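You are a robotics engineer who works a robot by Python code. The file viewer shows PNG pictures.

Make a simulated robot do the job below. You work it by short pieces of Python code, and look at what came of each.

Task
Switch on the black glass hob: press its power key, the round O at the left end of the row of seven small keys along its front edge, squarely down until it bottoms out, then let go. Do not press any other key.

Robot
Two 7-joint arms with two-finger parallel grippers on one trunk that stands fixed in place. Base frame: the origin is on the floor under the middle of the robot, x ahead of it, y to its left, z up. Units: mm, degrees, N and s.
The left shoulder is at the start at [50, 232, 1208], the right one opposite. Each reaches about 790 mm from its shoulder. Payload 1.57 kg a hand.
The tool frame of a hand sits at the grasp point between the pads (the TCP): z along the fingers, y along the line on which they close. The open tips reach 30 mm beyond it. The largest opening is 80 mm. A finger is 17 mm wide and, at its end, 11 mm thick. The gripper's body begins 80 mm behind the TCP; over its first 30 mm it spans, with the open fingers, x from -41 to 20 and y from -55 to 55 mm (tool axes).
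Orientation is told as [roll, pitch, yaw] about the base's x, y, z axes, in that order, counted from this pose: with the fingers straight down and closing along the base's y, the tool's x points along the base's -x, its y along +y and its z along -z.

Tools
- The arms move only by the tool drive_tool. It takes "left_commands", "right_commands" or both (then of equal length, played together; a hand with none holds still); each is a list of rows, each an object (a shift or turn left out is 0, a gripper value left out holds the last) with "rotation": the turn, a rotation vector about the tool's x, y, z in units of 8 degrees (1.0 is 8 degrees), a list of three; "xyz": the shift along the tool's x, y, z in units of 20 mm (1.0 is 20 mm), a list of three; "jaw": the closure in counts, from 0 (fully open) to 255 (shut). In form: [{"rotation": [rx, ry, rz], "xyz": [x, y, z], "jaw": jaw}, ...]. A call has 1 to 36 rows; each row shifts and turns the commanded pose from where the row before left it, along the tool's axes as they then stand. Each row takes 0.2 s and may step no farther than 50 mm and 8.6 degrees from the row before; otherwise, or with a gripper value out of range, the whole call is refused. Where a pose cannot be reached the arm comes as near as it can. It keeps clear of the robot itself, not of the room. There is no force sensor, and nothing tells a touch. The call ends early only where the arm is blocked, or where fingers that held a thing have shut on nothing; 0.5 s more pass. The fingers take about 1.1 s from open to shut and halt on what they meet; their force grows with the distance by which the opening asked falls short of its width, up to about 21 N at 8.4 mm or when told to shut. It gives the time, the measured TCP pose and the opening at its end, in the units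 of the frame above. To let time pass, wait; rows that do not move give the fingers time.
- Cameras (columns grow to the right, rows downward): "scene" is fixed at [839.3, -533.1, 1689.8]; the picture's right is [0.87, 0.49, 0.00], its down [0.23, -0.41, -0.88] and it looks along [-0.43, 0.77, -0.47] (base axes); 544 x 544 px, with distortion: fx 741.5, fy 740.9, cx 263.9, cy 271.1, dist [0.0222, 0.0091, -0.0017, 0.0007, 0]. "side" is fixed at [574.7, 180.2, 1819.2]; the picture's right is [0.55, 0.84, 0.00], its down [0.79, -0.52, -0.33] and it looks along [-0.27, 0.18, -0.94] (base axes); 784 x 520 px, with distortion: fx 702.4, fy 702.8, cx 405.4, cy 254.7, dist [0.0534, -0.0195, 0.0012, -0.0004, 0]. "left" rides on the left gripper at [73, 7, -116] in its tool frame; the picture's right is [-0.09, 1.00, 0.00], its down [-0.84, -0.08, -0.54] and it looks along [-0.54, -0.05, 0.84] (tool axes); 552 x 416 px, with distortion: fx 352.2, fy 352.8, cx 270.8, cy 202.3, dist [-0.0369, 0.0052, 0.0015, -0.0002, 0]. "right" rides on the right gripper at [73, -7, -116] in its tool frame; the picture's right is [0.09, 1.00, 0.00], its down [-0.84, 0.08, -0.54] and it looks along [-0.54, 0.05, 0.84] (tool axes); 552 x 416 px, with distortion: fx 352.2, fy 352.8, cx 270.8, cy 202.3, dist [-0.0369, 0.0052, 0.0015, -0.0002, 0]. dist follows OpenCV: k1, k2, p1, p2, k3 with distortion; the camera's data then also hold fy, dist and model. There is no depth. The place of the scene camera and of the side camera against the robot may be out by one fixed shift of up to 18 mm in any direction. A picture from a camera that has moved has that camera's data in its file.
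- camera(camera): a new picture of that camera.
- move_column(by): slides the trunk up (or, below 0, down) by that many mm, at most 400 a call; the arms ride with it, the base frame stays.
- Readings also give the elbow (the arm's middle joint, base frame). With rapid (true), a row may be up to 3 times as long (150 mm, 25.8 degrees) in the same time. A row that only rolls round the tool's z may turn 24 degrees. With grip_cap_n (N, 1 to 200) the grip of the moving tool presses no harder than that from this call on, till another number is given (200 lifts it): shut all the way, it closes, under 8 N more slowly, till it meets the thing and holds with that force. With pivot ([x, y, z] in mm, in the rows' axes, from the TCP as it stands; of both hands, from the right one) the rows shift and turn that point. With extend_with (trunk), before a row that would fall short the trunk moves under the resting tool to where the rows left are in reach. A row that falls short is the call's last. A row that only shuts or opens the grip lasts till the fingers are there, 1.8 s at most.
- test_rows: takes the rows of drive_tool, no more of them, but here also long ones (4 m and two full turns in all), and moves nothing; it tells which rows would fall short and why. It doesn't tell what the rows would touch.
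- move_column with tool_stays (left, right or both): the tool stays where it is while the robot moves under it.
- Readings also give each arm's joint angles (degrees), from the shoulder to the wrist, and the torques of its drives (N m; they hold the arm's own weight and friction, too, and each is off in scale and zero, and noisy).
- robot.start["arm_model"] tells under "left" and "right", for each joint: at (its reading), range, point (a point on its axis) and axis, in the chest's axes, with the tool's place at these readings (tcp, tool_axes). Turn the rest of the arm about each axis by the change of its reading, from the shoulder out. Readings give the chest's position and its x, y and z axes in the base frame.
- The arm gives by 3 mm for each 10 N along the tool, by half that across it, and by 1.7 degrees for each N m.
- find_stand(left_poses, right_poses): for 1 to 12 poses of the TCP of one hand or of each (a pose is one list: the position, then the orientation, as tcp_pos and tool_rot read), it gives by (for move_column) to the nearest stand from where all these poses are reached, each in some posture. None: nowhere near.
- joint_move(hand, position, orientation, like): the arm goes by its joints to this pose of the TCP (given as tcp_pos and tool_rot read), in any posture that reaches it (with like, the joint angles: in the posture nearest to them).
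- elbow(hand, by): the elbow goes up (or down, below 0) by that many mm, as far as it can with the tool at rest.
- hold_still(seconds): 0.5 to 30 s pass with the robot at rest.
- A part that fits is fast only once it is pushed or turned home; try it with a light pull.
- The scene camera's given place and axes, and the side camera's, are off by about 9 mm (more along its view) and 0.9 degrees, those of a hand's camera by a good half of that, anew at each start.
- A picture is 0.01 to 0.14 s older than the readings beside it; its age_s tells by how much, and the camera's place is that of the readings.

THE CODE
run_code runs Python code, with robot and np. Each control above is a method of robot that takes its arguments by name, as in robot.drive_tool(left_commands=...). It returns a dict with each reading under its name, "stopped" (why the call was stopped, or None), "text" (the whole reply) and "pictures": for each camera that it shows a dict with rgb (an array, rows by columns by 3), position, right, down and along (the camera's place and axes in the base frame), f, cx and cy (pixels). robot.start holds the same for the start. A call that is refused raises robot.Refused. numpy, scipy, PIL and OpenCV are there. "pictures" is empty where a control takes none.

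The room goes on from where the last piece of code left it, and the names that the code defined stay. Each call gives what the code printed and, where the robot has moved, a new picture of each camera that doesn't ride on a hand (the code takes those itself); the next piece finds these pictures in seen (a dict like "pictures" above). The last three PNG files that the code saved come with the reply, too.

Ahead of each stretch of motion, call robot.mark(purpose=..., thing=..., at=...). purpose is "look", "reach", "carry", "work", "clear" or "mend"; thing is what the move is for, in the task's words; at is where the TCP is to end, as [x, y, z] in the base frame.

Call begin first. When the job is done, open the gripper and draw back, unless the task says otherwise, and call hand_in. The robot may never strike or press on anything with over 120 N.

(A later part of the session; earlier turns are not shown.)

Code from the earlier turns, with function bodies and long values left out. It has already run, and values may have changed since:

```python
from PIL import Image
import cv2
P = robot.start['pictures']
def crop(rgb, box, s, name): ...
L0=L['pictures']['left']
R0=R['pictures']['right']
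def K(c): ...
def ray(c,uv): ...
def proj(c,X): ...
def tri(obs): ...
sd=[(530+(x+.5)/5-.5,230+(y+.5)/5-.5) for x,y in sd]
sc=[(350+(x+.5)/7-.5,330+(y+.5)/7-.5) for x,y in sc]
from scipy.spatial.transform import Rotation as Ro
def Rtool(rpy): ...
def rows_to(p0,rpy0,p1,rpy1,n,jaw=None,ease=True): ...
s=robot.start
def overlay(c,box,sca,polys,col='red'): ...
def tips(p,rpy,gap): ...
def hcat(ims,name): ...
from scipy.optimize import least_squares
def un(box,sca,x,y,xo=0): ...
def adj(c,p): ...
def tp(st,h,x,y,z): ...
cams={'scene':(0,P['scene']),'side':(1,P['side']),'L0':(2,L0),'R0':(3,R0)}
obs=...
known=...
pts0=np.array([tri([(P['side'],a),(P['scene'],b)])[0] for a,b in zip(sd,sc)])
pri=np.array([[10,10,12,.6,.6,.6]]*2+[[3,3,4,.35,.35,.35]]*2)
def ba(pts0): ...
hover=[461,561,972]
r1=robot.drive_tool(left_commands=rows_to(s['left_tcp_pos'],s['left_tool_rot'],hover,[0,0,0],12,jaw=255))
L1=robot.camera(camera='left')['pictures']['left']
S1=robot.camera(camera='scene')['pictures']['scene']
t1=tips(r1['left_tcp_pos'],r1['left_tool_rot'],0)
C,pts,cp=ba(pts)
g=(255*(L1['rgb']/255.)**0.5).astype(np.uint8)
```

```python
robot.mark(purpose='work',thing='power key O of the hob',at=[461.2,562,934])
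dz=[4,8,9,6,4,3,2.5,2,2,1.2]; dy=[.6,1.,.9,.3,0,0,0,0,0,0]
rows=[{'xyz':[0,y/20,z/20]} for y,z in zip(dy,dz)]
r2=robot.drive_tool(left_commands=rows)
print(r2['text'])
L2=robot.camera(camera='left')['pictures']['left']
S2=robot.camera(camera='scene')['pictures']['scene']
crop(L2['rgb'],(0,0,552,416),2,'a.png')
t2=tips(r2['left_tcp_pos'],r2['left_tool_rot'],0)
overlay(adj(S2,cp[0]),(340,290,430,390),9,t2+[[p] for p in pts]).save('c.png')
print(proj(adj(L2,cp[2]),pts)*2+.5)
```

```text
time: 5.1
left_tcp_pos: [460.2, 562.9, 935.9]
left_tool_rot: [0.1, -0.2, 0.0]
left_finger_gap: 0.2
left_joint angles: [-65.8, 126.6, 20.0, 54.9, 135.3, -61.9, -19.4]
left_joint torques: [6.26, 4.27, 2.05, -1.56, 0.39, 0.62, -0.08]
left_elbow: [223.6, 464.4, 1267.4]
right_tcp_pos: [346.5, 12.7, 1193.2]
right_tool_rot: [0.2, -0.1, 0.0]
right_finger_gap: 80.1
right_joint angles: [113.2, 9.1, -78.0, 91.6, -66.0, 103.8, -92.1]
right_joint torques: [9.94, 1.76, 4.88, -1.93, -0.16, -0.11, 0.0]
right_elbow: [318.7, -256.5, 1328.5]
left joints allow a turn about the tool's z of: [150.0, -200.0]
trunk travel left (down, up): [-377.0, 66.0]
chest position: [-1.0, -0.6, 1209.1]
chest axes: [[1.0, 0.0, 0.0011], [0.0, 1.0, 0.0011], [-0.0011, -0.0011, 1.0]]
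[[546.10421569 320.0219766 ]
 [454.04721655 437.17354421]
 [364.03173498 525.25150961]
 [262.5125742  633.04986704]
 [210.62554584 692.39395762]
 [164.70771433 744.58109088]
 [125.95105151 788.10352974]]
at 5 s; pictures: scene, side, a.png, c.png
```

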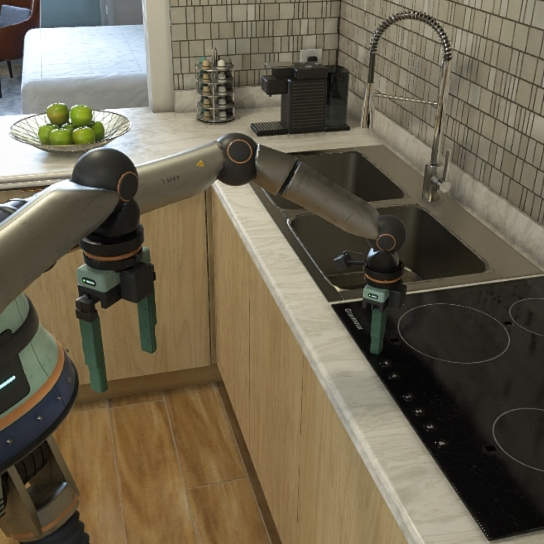

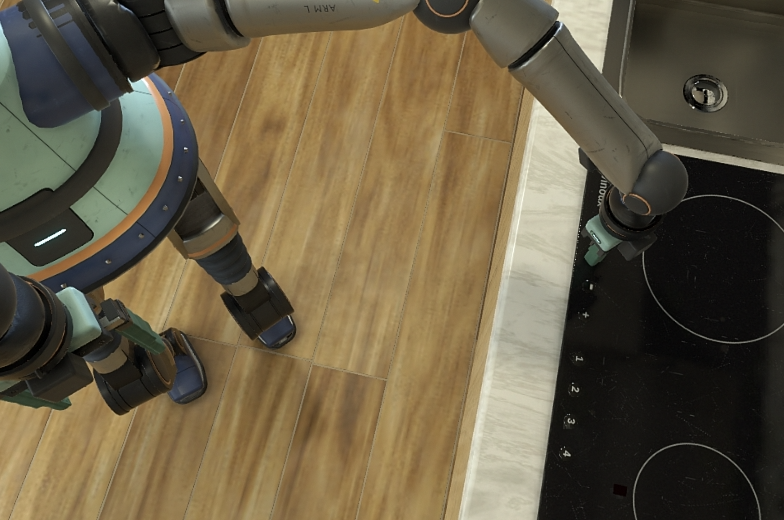

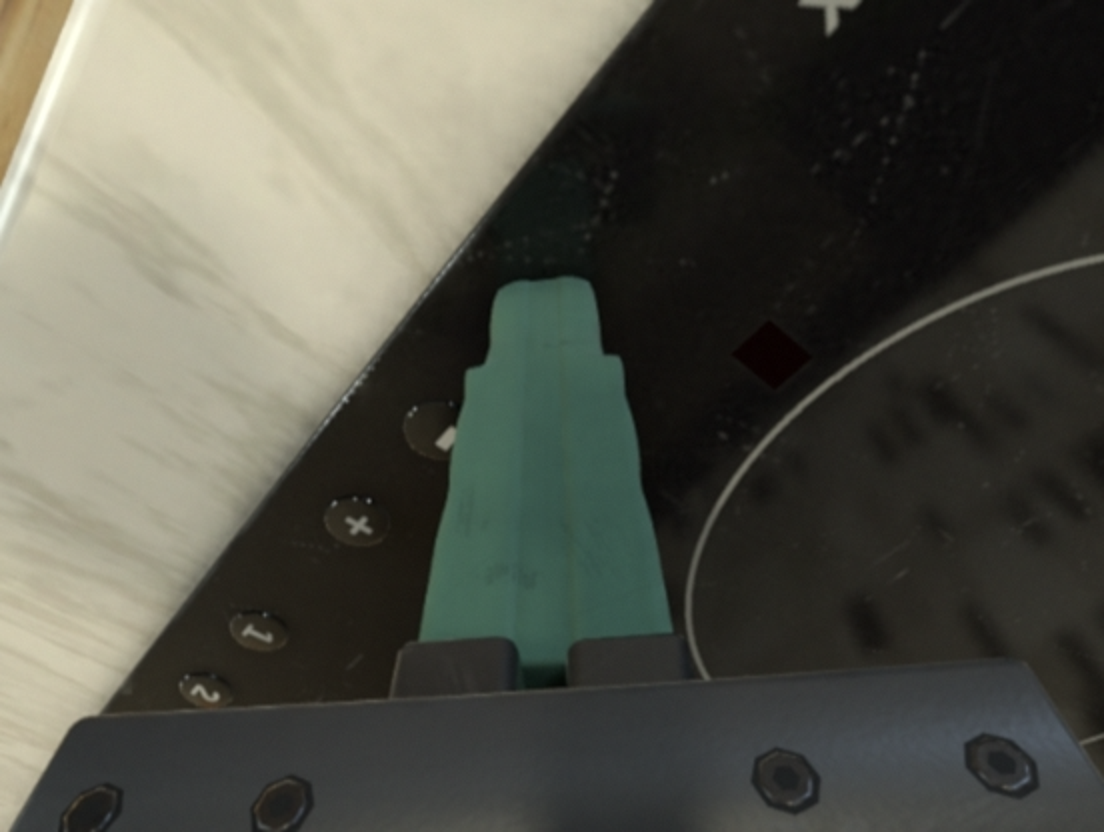

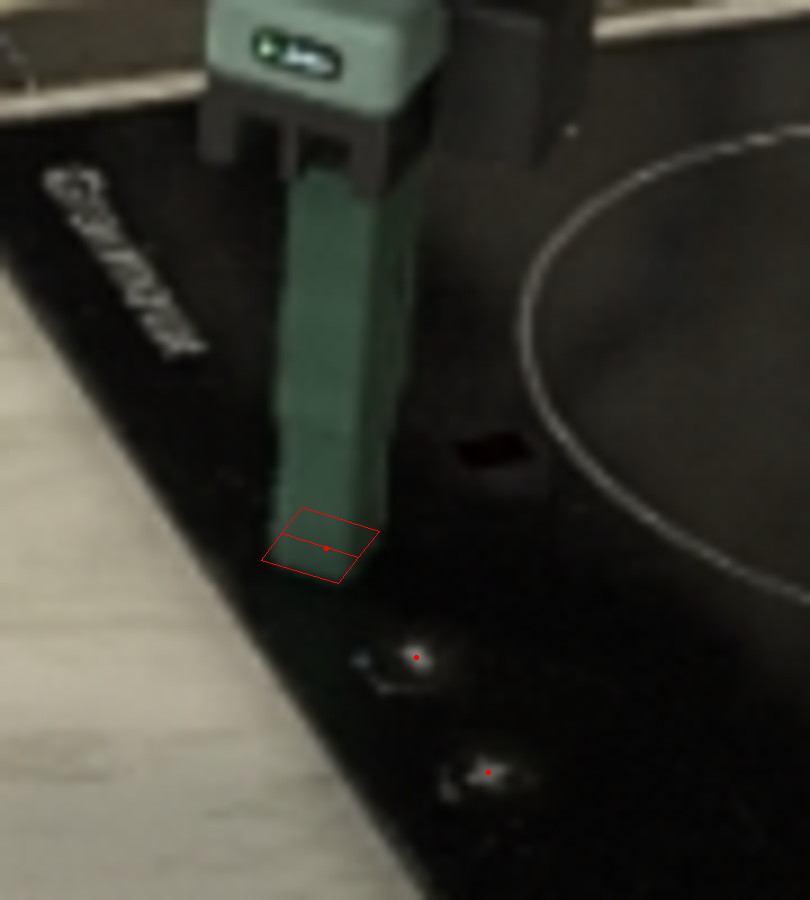

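```python
rows=[{'xyz':[0,0,1.5/20]}]*2
print(robot.test_rows(left_commands=rows)['text'])
r3=robot.drive_tool(left_commands=rows)
print(r3['text'])
L3=robot.camera(camera='left')['pictures']['left']
crop(L3['rgb'],(0,0,552,416),2,'a.png')
def cen(c,uv,r=9):
    g=c['rgb'].astype(float).mean(2);u,v=int(uv[0]),int(uv[1]);w=g[v-r:v+r+1,u-r:u+r+1];w=np.clip(w-80,0,None)
    yy,xx=np.mgrid[v-r:v+r+1,u-r:u+r+1];return np.array([(w*xx).sum(),(w*yy).sum()])/w.sum()
for uv in [(179,262),(129,316),(102,346)]: print(cen(L2,uv).round(2),cen(L3,uv).round(2))
```

```text
every row is in reach
time: 5.9
left_tcp_pos: [460.3, 562.9, 935.9]
left_tool_rot: [0.1, -0.1, 0.0]
left_finger_gap: 0.2
left_joint angles: [-65.3, 127.9, 17.3, 54.5, 138.2, -61.5, -20.6]
left_joint torques: [5.1, 3.07, 1.85, -0.07, 0.53, 0.98, -0.08]
left_elbow: [228.5, 458.5, 1269.2]
right_tcp_pos: [346.6, 13.2, 1194.1]
right_tool_rot: [0.2, -0.1, 0.0]
right_finger_gap: 80.1
right_joint angles: [113.3, 9.1, -78.0, 91.5, -65.9, 103.9, -92.2]
right_joint torques: [10.92, 0.71, 5.33, -2.52, 0.01, 0.06, -0.06]
right_elbow: [317.2, -258.6, 1328.0]
left joints allow a turn about the tool's z of: [150.0, -200.0]
trunk travel left (down, up): [-377.0, 66.0]
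chest position: [-0.8, -0.8, 1208.2]
chest axes: [[1.0, 0.0, 0.0015], [0.0, 1.0, 0.0017], [-0.0015, -0.0017, 1.0]]
[178.69 262.29] [178.62 262.45]
[127.65 316.39] [127.5  316.76]
[101.81 346.23] [101.52 346.76]
at 6 s; pictures: scene, side, a.png
```

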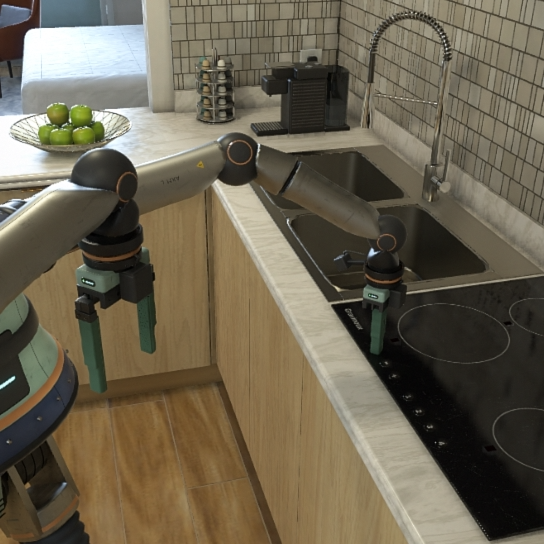

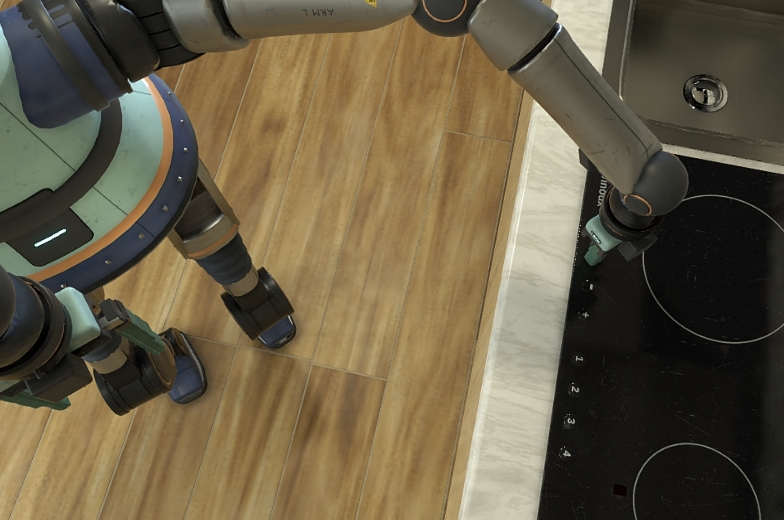

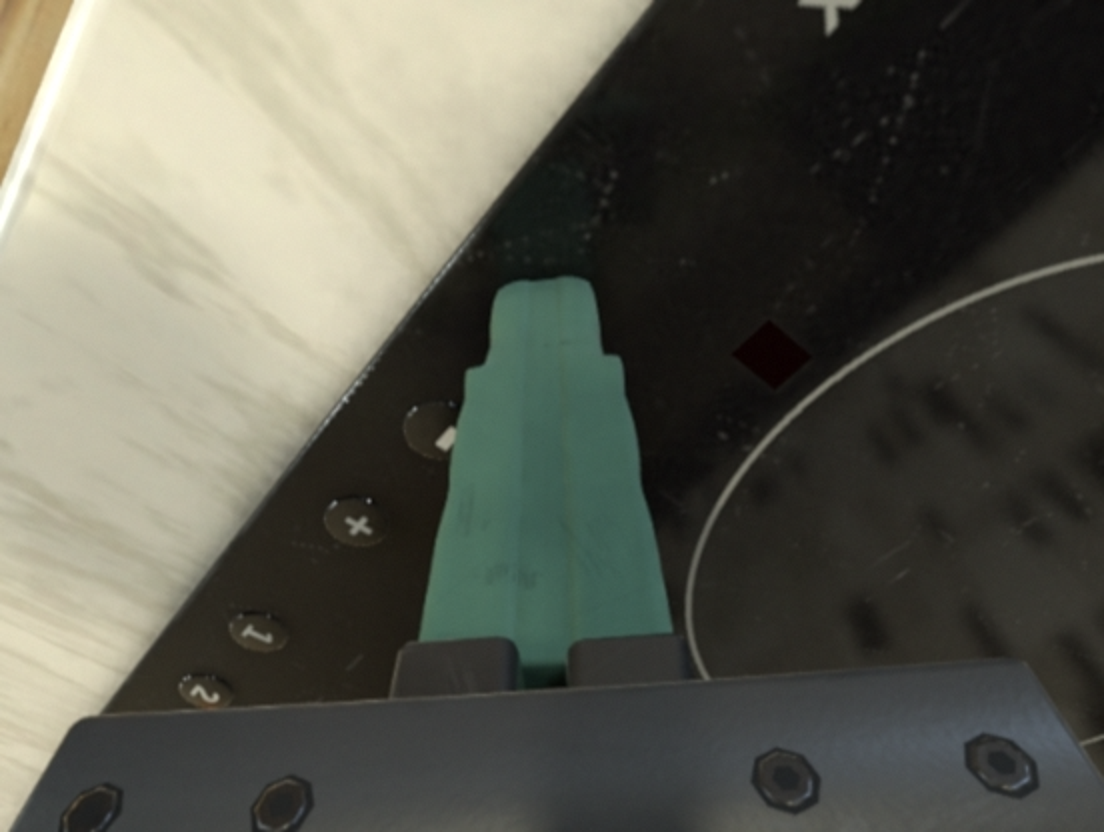

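```python
def enh(rgb,lo=0,hi=60): return (np.clip((rgb.astype(float)-lo)/(hi-lo),0,1)*255).astype(np.uint8)
A=np.mean([robot.camera(camera='left')['pictures']['left']['rgb'].astype(float) for _ in range(6)],0)
def cim(rgb,box,sca):
    im=Image.fromarray(rgb).crop(box);return im.resize((im.width*sca,im.height*sca),Image.BICUBIC)
hcat([cim(enh(L1['rgb'],5,45),(230,70,320,170),8),cim(enh(A,5,45),(230,70,320,170),8)],'a.png')
B=np.mean([robot.camera(camera='scene')['pictures']['scene']['rgb'].astype(float) for _ in range(6)],0)
hcat([cim(enh(S1['rgb'],0,50),(355,325,405,390),12),cim(enh(B,0,50),(355,325,405,390),12)],'b.png')
cim(enh(A,15,80),(80,235,210,360),8).save('c.png')
```

```text
at 6 s; pictures: a.png, b.png, c.png
```

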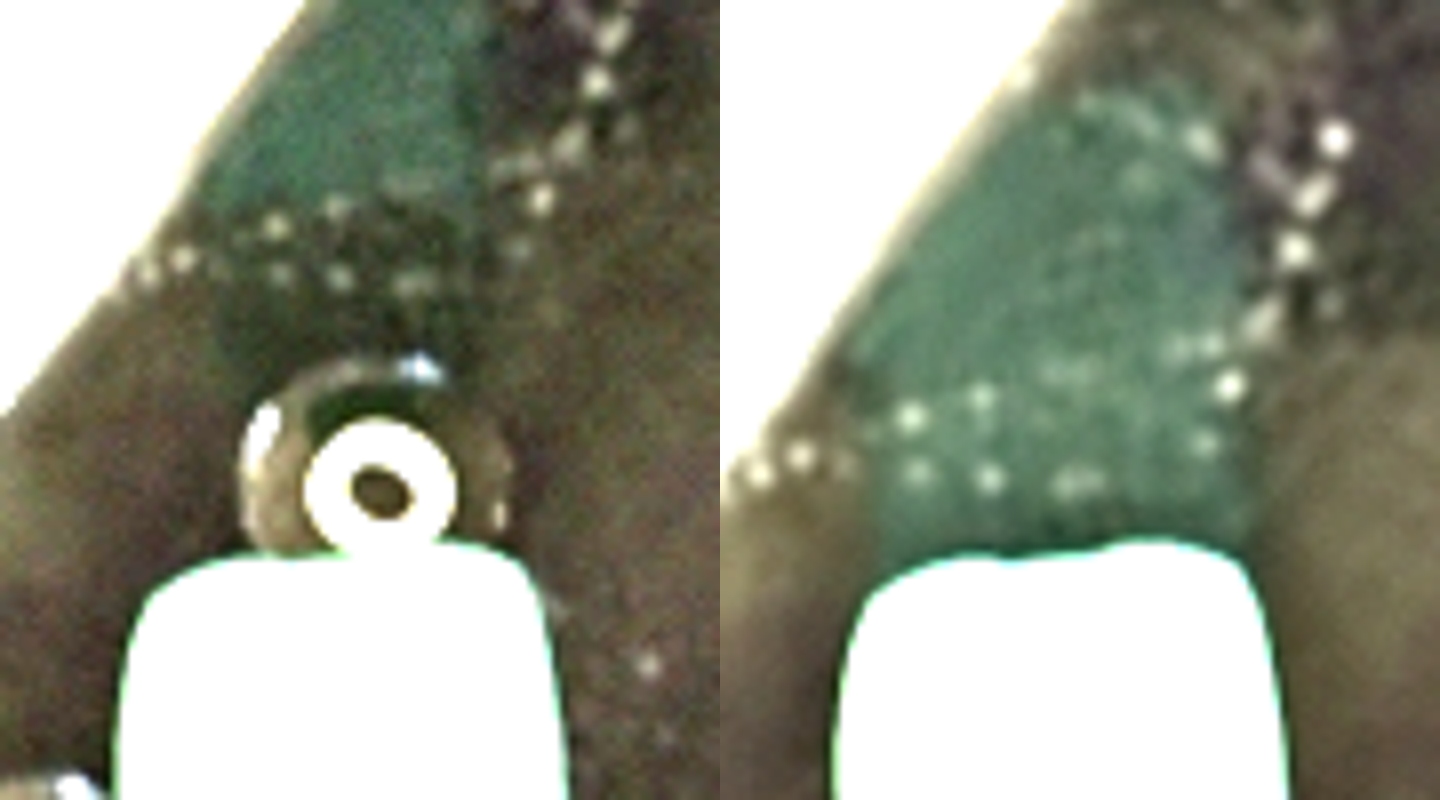

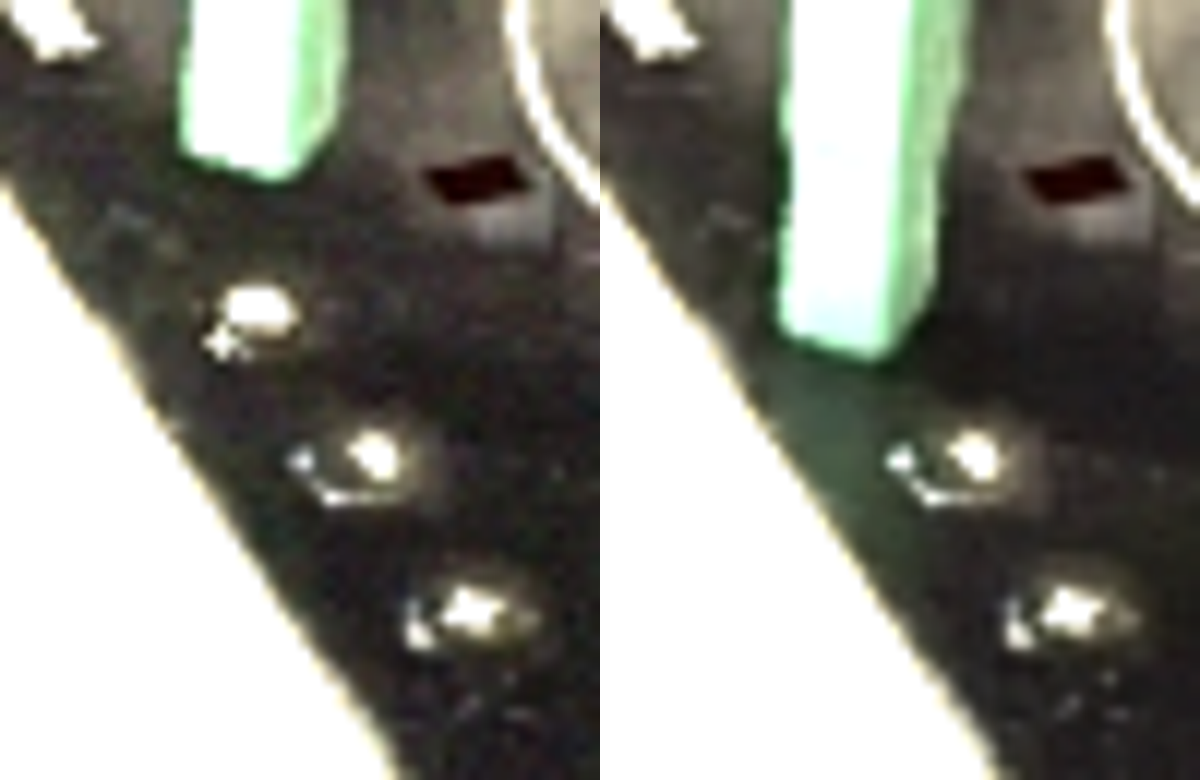

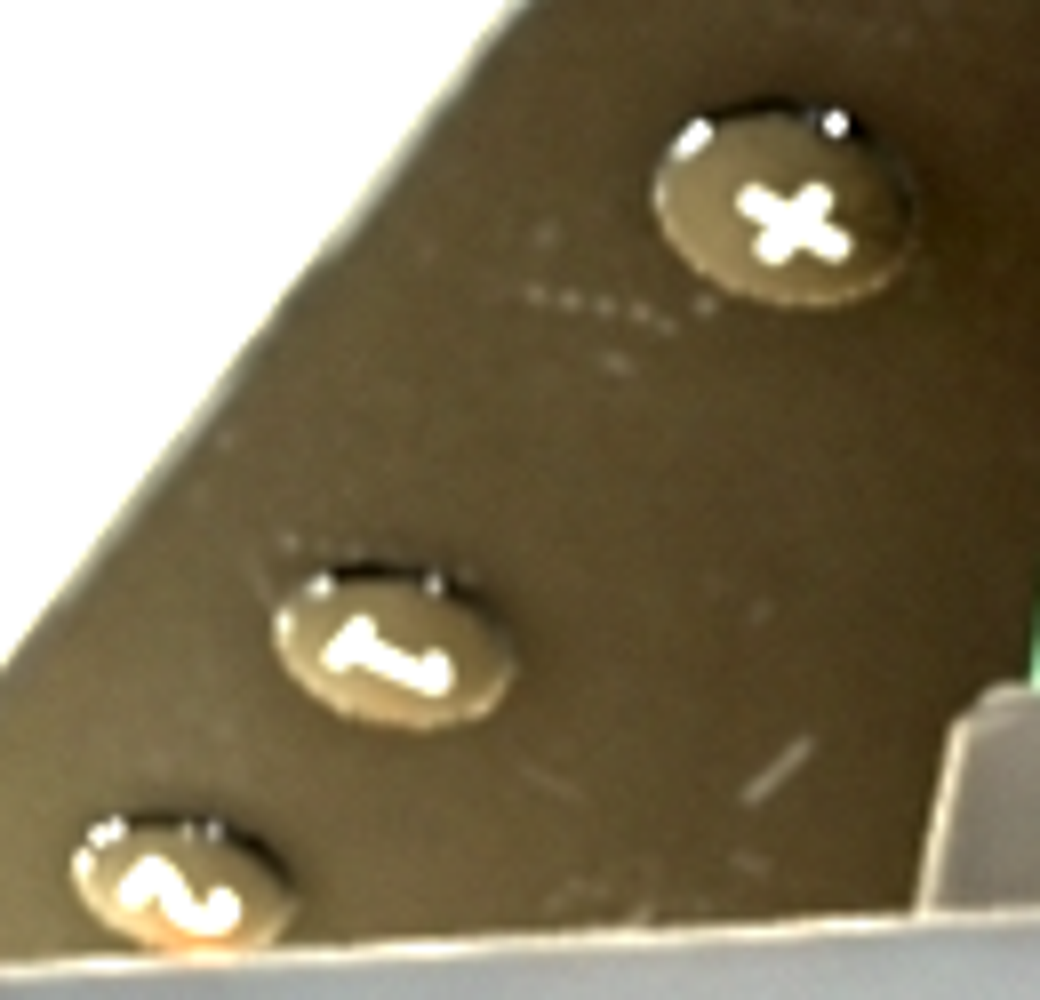

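```python
LA=dict(L3);LA['rgb']=A
def cen2(c,uv,r,th):
    g=c['rgb'].astype(float).mean(2);u,v=int(round(uv[0])),int(round(uv[1]))
    yy,xx=np.mgrid[v-r:v+r+1,u-r:u+r+1];w=np.clip(g[v-r:v+r+1,u-r:u+r+1]-th,0,None)*(np.hypot(xx-uv[0],yy-uv[1])<=r)
    return np.array([(w*xx).sum(),(w*yy).sum()])/w.sum()
def cend(c,uv,r):
    a=c['rgb'].astype(float);g=cv2.GaussianBlur(a[...,0]-a[...,1],(0,0),.8);u,v=int(round(uv[0])),int(round(uv[1]))
    yy,xx=np.mgrid[v-r:v+r+1,u-r:u+r+1];w=g[v-r:v+r+1,u-r:u+r+1];m=np.percentile(w,97);b=np.percentile(w,30);w=np.clip((w-b)/(m-b)-.35,0,.3)
    return np.array([(w*xx).sum(),(w*yy).sum()])/w.sum()
cams['L3']=(2,LA)
obs=[o for o in obs if o[0] not in('L1','L3') and o[1]<7]
obs.append(('L1',0,cen2(L1,un((190,70),6,525,367),9,110),.4))
for i,(x,y) in {2:(396,449),3:(303,552),4:(253,610),5:(209,662)}.items(): obs.append(('L1',i,cen2(L1,un((0,0),2,x,y),8,80),.3))
for i,uv in {2:(179,262),3:(128,317),4:(102,347)}.items(): obs.append(('L3',i,cen2(LA,uv,9,80),.3))
for j,o in enumerate(obs):
    if o[0] in('L0','side'): obs[j]=(o[0],o[1],cen2(cams[o[0]][1],o[2],5,70),.3)
for k,uv,r in [('L1',(375,146),24),('L3',(385,177),26),('L0',un((270,100),5,997,190),9),('side',un((530,230),5,506,90),9),('scene',un((350,330),7,313,70),6)]:
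    q=cend(cams[k][1],uv,r);print(k,uv,q);obs.append((k,7,q,.3))
C,pts2,cp2=ba(np.vstack([pts,[477,616.6,904]]))
# profile across the reflection gap
gp=A[110:145,262:286].mean(1)
for v,q in zip(range(110,145),gp): print(v,q.round(1))
```

```text
L1 (375, 146) [375.76020942 146.72814552]
L3 (385, 177) [385.43093414 176.98890142]
L0 (469.0, 137.6) [468.73574163 137.58694134]
side (630.8, 247.6) [630.61000583 247.50603101]
scene (394.2857142857143, 339.57142857142856) [393.75787165 339.49570025]
[[ 8.62 -0.74 -3.34 -0.33 -0.2  -0.38]
 [ 1.73  9.75  4.21 -0.11  0.07 -0.56]
 [ 0.7   1.94  1.3  -0.12 -0.36  0.21]
 [-0.03 -1.79  0.5   0.22 -0.04 -0.19]]
[[462.  562.  904. ]
 [492.3 535.2 904.7]
 [519.1 505.  905.2]
 [560.6 461.7 905.6]
 [589.4 433.6 905.5]
 [618.4 405.5 906. ]
 [646.8 377.2 905.1]
 [477.1 615.9 902.5]]
sd [0.5 0.3 1. ]
[ 0.7 -0.  -0.6  0.8 -0.  -0.   0.   0.  -0.7  0.2 -0.2  0.2 -0.3  0.
  0.1 -0.4 -0.7  0.  -0.2 -0.6  0.5  0.1  0.3 -0.3  0.3 -0.2 -0.3  0.3
  0.6 -0.6 -0.4  0.5 -0.3  1.5  0.3  1.4 -0.1  0.2 -0.1 -0.4  0.1  0.3
 -0.5  0.3 -2.8 -2.7 -2.8 -3.3 -1.6 -3.1 -0.6 -1.2  3.4  2.4  3.1  1.8
  2.3  1.5 -7.6 -4.   2.1  2.1  0.4 -0.2  0.2 -0.1  0.7  0.9 -0.8 -0.9
  0.  -0.6  0.7 -1.  -1.   0.4 -0.1  0.6  1.4  0.1 -0.5  0.1  1.  -0.9
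  1.3 -0.1 -2.4  1.2 -0.3 -0.9 -0.8  0.3  0.6 -1.9  1.3  0.1 -0.8  3.6
 -0.4 -0.9]
110 [20.4 25.7 21.6]
111 [20.5 25.9 21.6]
112 [20.5 26.  21.7]
113 [21.1 26.6 22.2]
114 [22.  27.3 23. ]
115 [22.7 28.1 23.6]
116 [23.1 28.2 23.9]
117 [23.1 28.1 23.8]
118 [23.5 28.5 23.9]
119 [23.8 28.9 24.2]
120 [23.2 28.3 23.8]
121 [22.5 27.7 23.3]
122 [22.2 27.5 23. ]
123 [21.5 26.8 22.4]
124 [20.6 26.  21.6]
125 [19.9 25.3 21.1]
126 [19.9 25.2 21. ]
127 [20.4 25.5 21.2]
128 [21.8 26.7 22.4]
129 [23.6 28.2 23.9]
130 [23.6 28.1 23.9]
131 [21.3 25.9 21.8]
132 [18.4 23.  19.1]
133 [16.7 21.  17.3]
134 [16.  20.2 16.6]
135 [15.2 19.5 16. ]
136 [14.2 18.9 15.4]
137 [15.4 22.  18. ]
138 [22.1 32.3 27.3]
139 [36.7 52.3 45.5]
140 [55.  76.6 67.7]
141 [65.6 91.6 81.1]
142 [67.1 95.5 83.9]
143 [67.7 97.  84.5]
144 [68.9 98.5 85.6]
at 6 s; pictures: none, as the robot has not moved
```

```python
ex=['L0','L1','L3'];pe=np.array([.8,.8,.8,.1,.1,.1])
kn=[k for k in known if k[0]!='L1']
def build(v):
    cp=v[:24].reshape(4,6);e=v[24:42].reshape(3,6);pt=v[42:].reshape(-1,3)
    C0={k:adj(c,cp[i]) for k,(i,c) in cams.items()};C=dict(C0)
    for k,q in zip(ex,e):C[k]=adj(C0[k],q)
    return cp,e,pt,C0,C
def f(v):
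    cp,e,pt,C0,C=build(v)
    r=[(cp/pri).ravel(),(e/pe).ravel(),(pt[1:7,2]-pt[0,2])/.1]
    for k,i,uv,sg in obs: r.append((proj(C[k],pt[i])[0]-uv)/sg)
    for k,X,uv,sg in kn: r.append((proj(C0[k],X)[0]-uv)/sg)
    return np.concatenate(r)
so=least_squares(f,np.r_[cp2.ravel(),np.zeros(18),pts2.ravel()],loss='soft_l1',f_scale=2)
def out(v):
    cp_,e,pt,C0,C=build(v)
    M=lambda c:np.array([c['right'],c['down'],c['along']]).T
    tip=C['L3']['position']+M(C['L3'])@M(C0['L3']).T@(tp(r3,'left',0,0,30)-C0['L3']['position'])
    return np.r_[tip-pt[0],tip[2]-pt[7,2],pt[0,2]-pt[7,2]]
o=out(so.x);J=np.array([(out(so.x+1e-3*d)-o)/1e-3 for d in np.eye(len(so.x))]).T
print('tip-key xyz, tip-glass, key-glass',o.round(2),np.sqrt(np.diag(J@np.linalg.inv(so.jac.T@so.jac)@J.T)).round(2))
print(so.fun.round(1));print(build(so.x)[2].round(1))
```

```text
tip-key xyz, tip-glass, key-glass [0.03 1.9  0.64 1.91 1.28] [0.54 0.34 0.85 1.09 0.64]
[ 1.   0.1 -0.3 -0.3 -0.4 -0.7  0.2  1.   0.4 -0.1  0.1 -1.2  0.1  0.4
  0.5 -0.6 -0.6  0.6  0.1 -0.7  0.   0.7  0.1 -0.5 -0.1 -0.1 -0.5 -0.
  0.  -0.  -0.7 -0.3  0.8  0.  -0.4 -0.5  0.8  1.  -0.2 -0.3  0.2  0.5
 -0.   0.1  0.2 -0.2 -0.  -0.1 -0.2 -0.3 -1.2  0.4  0.   0.1 -0.1 -0.1
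 -0.1  0.2 -0.   0.3  0.3  0.4  0.5  0.  -0.1 -0.2  0.1 -0.6 -0.1 -0.2
  0.   0.3  0.3 -0.2 -0.2 -0.2 -0.1 -0.8 -0.2 -0.2  0.2  0.7  0.1 -0.3
 -0.4  0.3  0.  -0.2 -0.   0.   0.3  0.9  0.3 -0.1 -0.4 -0.4  0.2  0.
  0.   0.3 -0.1 -0.1  0.3 -0.1 -0.4  0.  -0.5 -0.7  0.2  0.3  0.3  0.3
  0.1 -0.   0.4  0.1 -0.5 -0.3  0.3 -0.1  0.8 -0.5 -1.1  0.3 -0.3  0.5
  1.1 -0.2 -0.4  0.6  1.  -0.6  0.7 -0.5 -2.7  1.   0.1 -0.4 -0.5  0.9
 -0.1 -1.4  0.7  0.7 -0.1 -0.1]
[[461.  561.7 905.9]
 [491.5 535.5 905.9]
 [518.5 505.7 905.9]
 [560.2 462.7 905.9]
 [588.8 434.7 905.9]
 [617.7 406.4 905.9]
 [646.3 378.1 905.9]
 [476.2 615.5 904.6]]
at 6 s; pictures: none, as the robot has not moved
```

```python
robot.mark(purpose='clear',thing='power key O of the hob',at=[420,522,1070])
up=[6,11,17,22,25,23,19,13,6]; bk=[0,0,0,3,7,10,10,7,3]
rows=[]
for i,(u,b) in enumerate(zip(up,bk)):
    r={'xyz':[b/20,-b/20,-u/20]}
    if i>=3:r['jaw']=0
    rows.append(r)
r4=robot.drive_tool(left_commands=rows)
print(r4['text'])
L4=robot.camera(camera='left')['pictures']['left']
S4=robot.camera(camera='scene')['pictures']['scene']
crop(L4['rgb'],(0,0,552,416),2,'a.png')
hcat([cim(P['scene']['rgb'],(330,270,544,544),3),cim(S4['rgb'],(330,270,544,544),3)],'b.png')
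```

```text
time: 8.0
left_tcp_pos: [420.6, 522.0, 1069.5]
left_tool_rot: [0.1, -0.3, 0.0]
left_finger_gap: 79.8
left_joint angles: [-27.8, 125.5, 4.3, 78.2, 127.8, -72.4, -7.5]
left_joint torques: [7.55, 9.17, 4.43, -3.08, 0.09, -0.09, -0.08]
left_elbow: [149.5, 470.5, 1350.0]
right_tcp_pos: [347.2, 15.4, 1194.4]
right_tool_rot: [0.1, 0.0, 0.0]
right_finger_gap: 80.1
right_joint angles: [113.2, 9.1, -78.0, 91.5, -65.9, 103.9, -92.1]
right_joint torques: [10.66, 1.56, 5.11, -2.11, -0.08, -0.03, -0.02]
right_elbow: [317.9, -259.4, 1325.3]
left joints allow a turn about the tool's z of: [170.0, -200.0]
trunk travel left (down, up): [-377.0, 66.0]
chest position: [-0.5, -0.4, 1208.4]
chest axes: [[1.0, 0.0, 0.0001], [0.0, 1.0, 0.0001], [-0.0001, -0.0001, 1.0]]
at 8 s; pictures: scene, side, a.png, b.png
```

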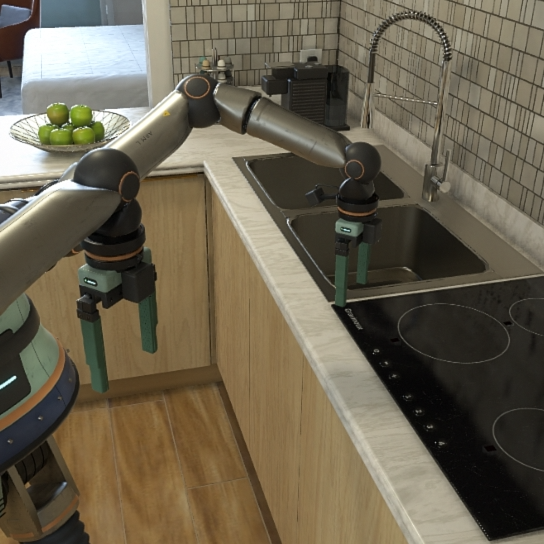

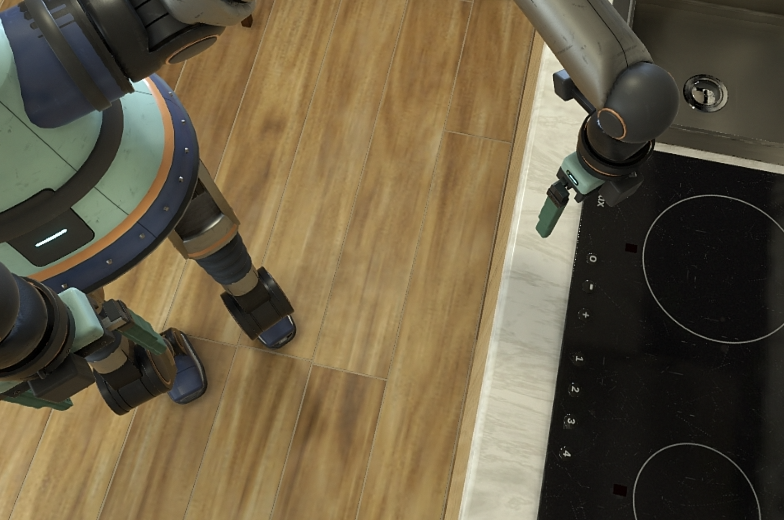

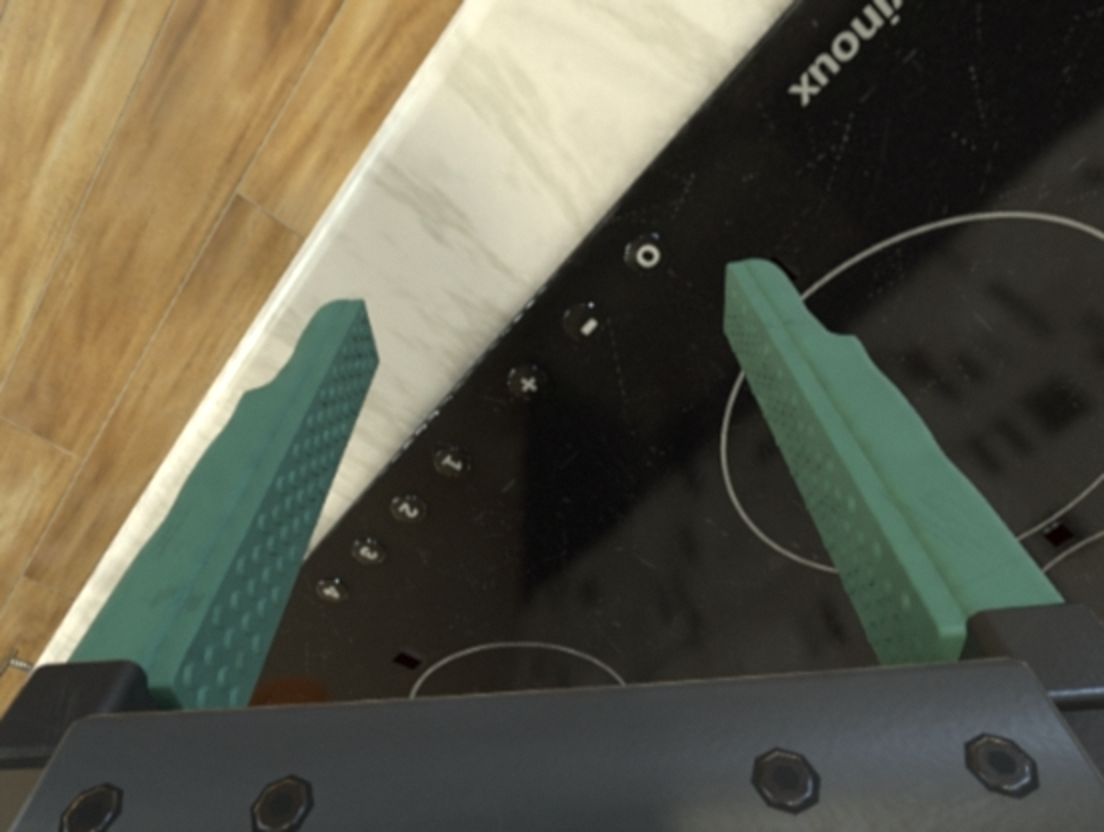

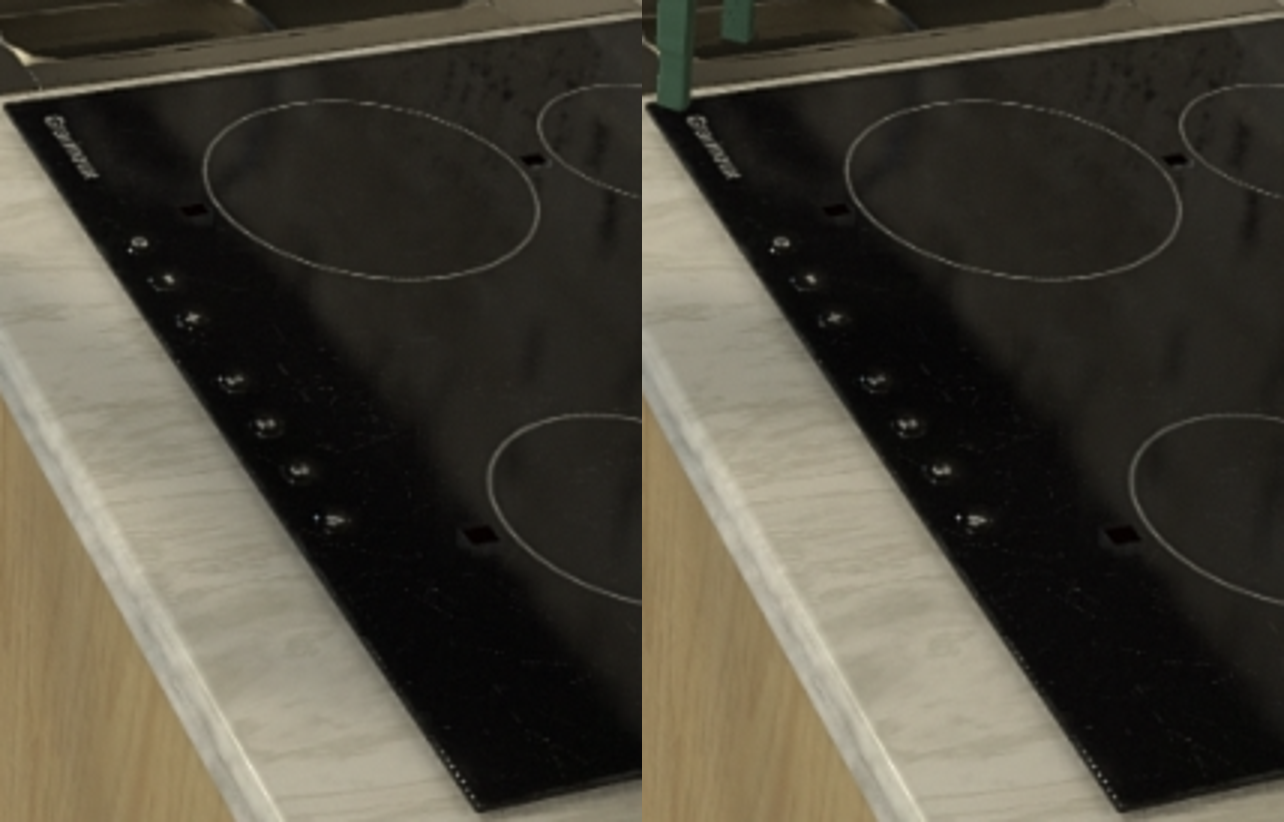

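Request:
hand_in()

```text
Handed in.
```

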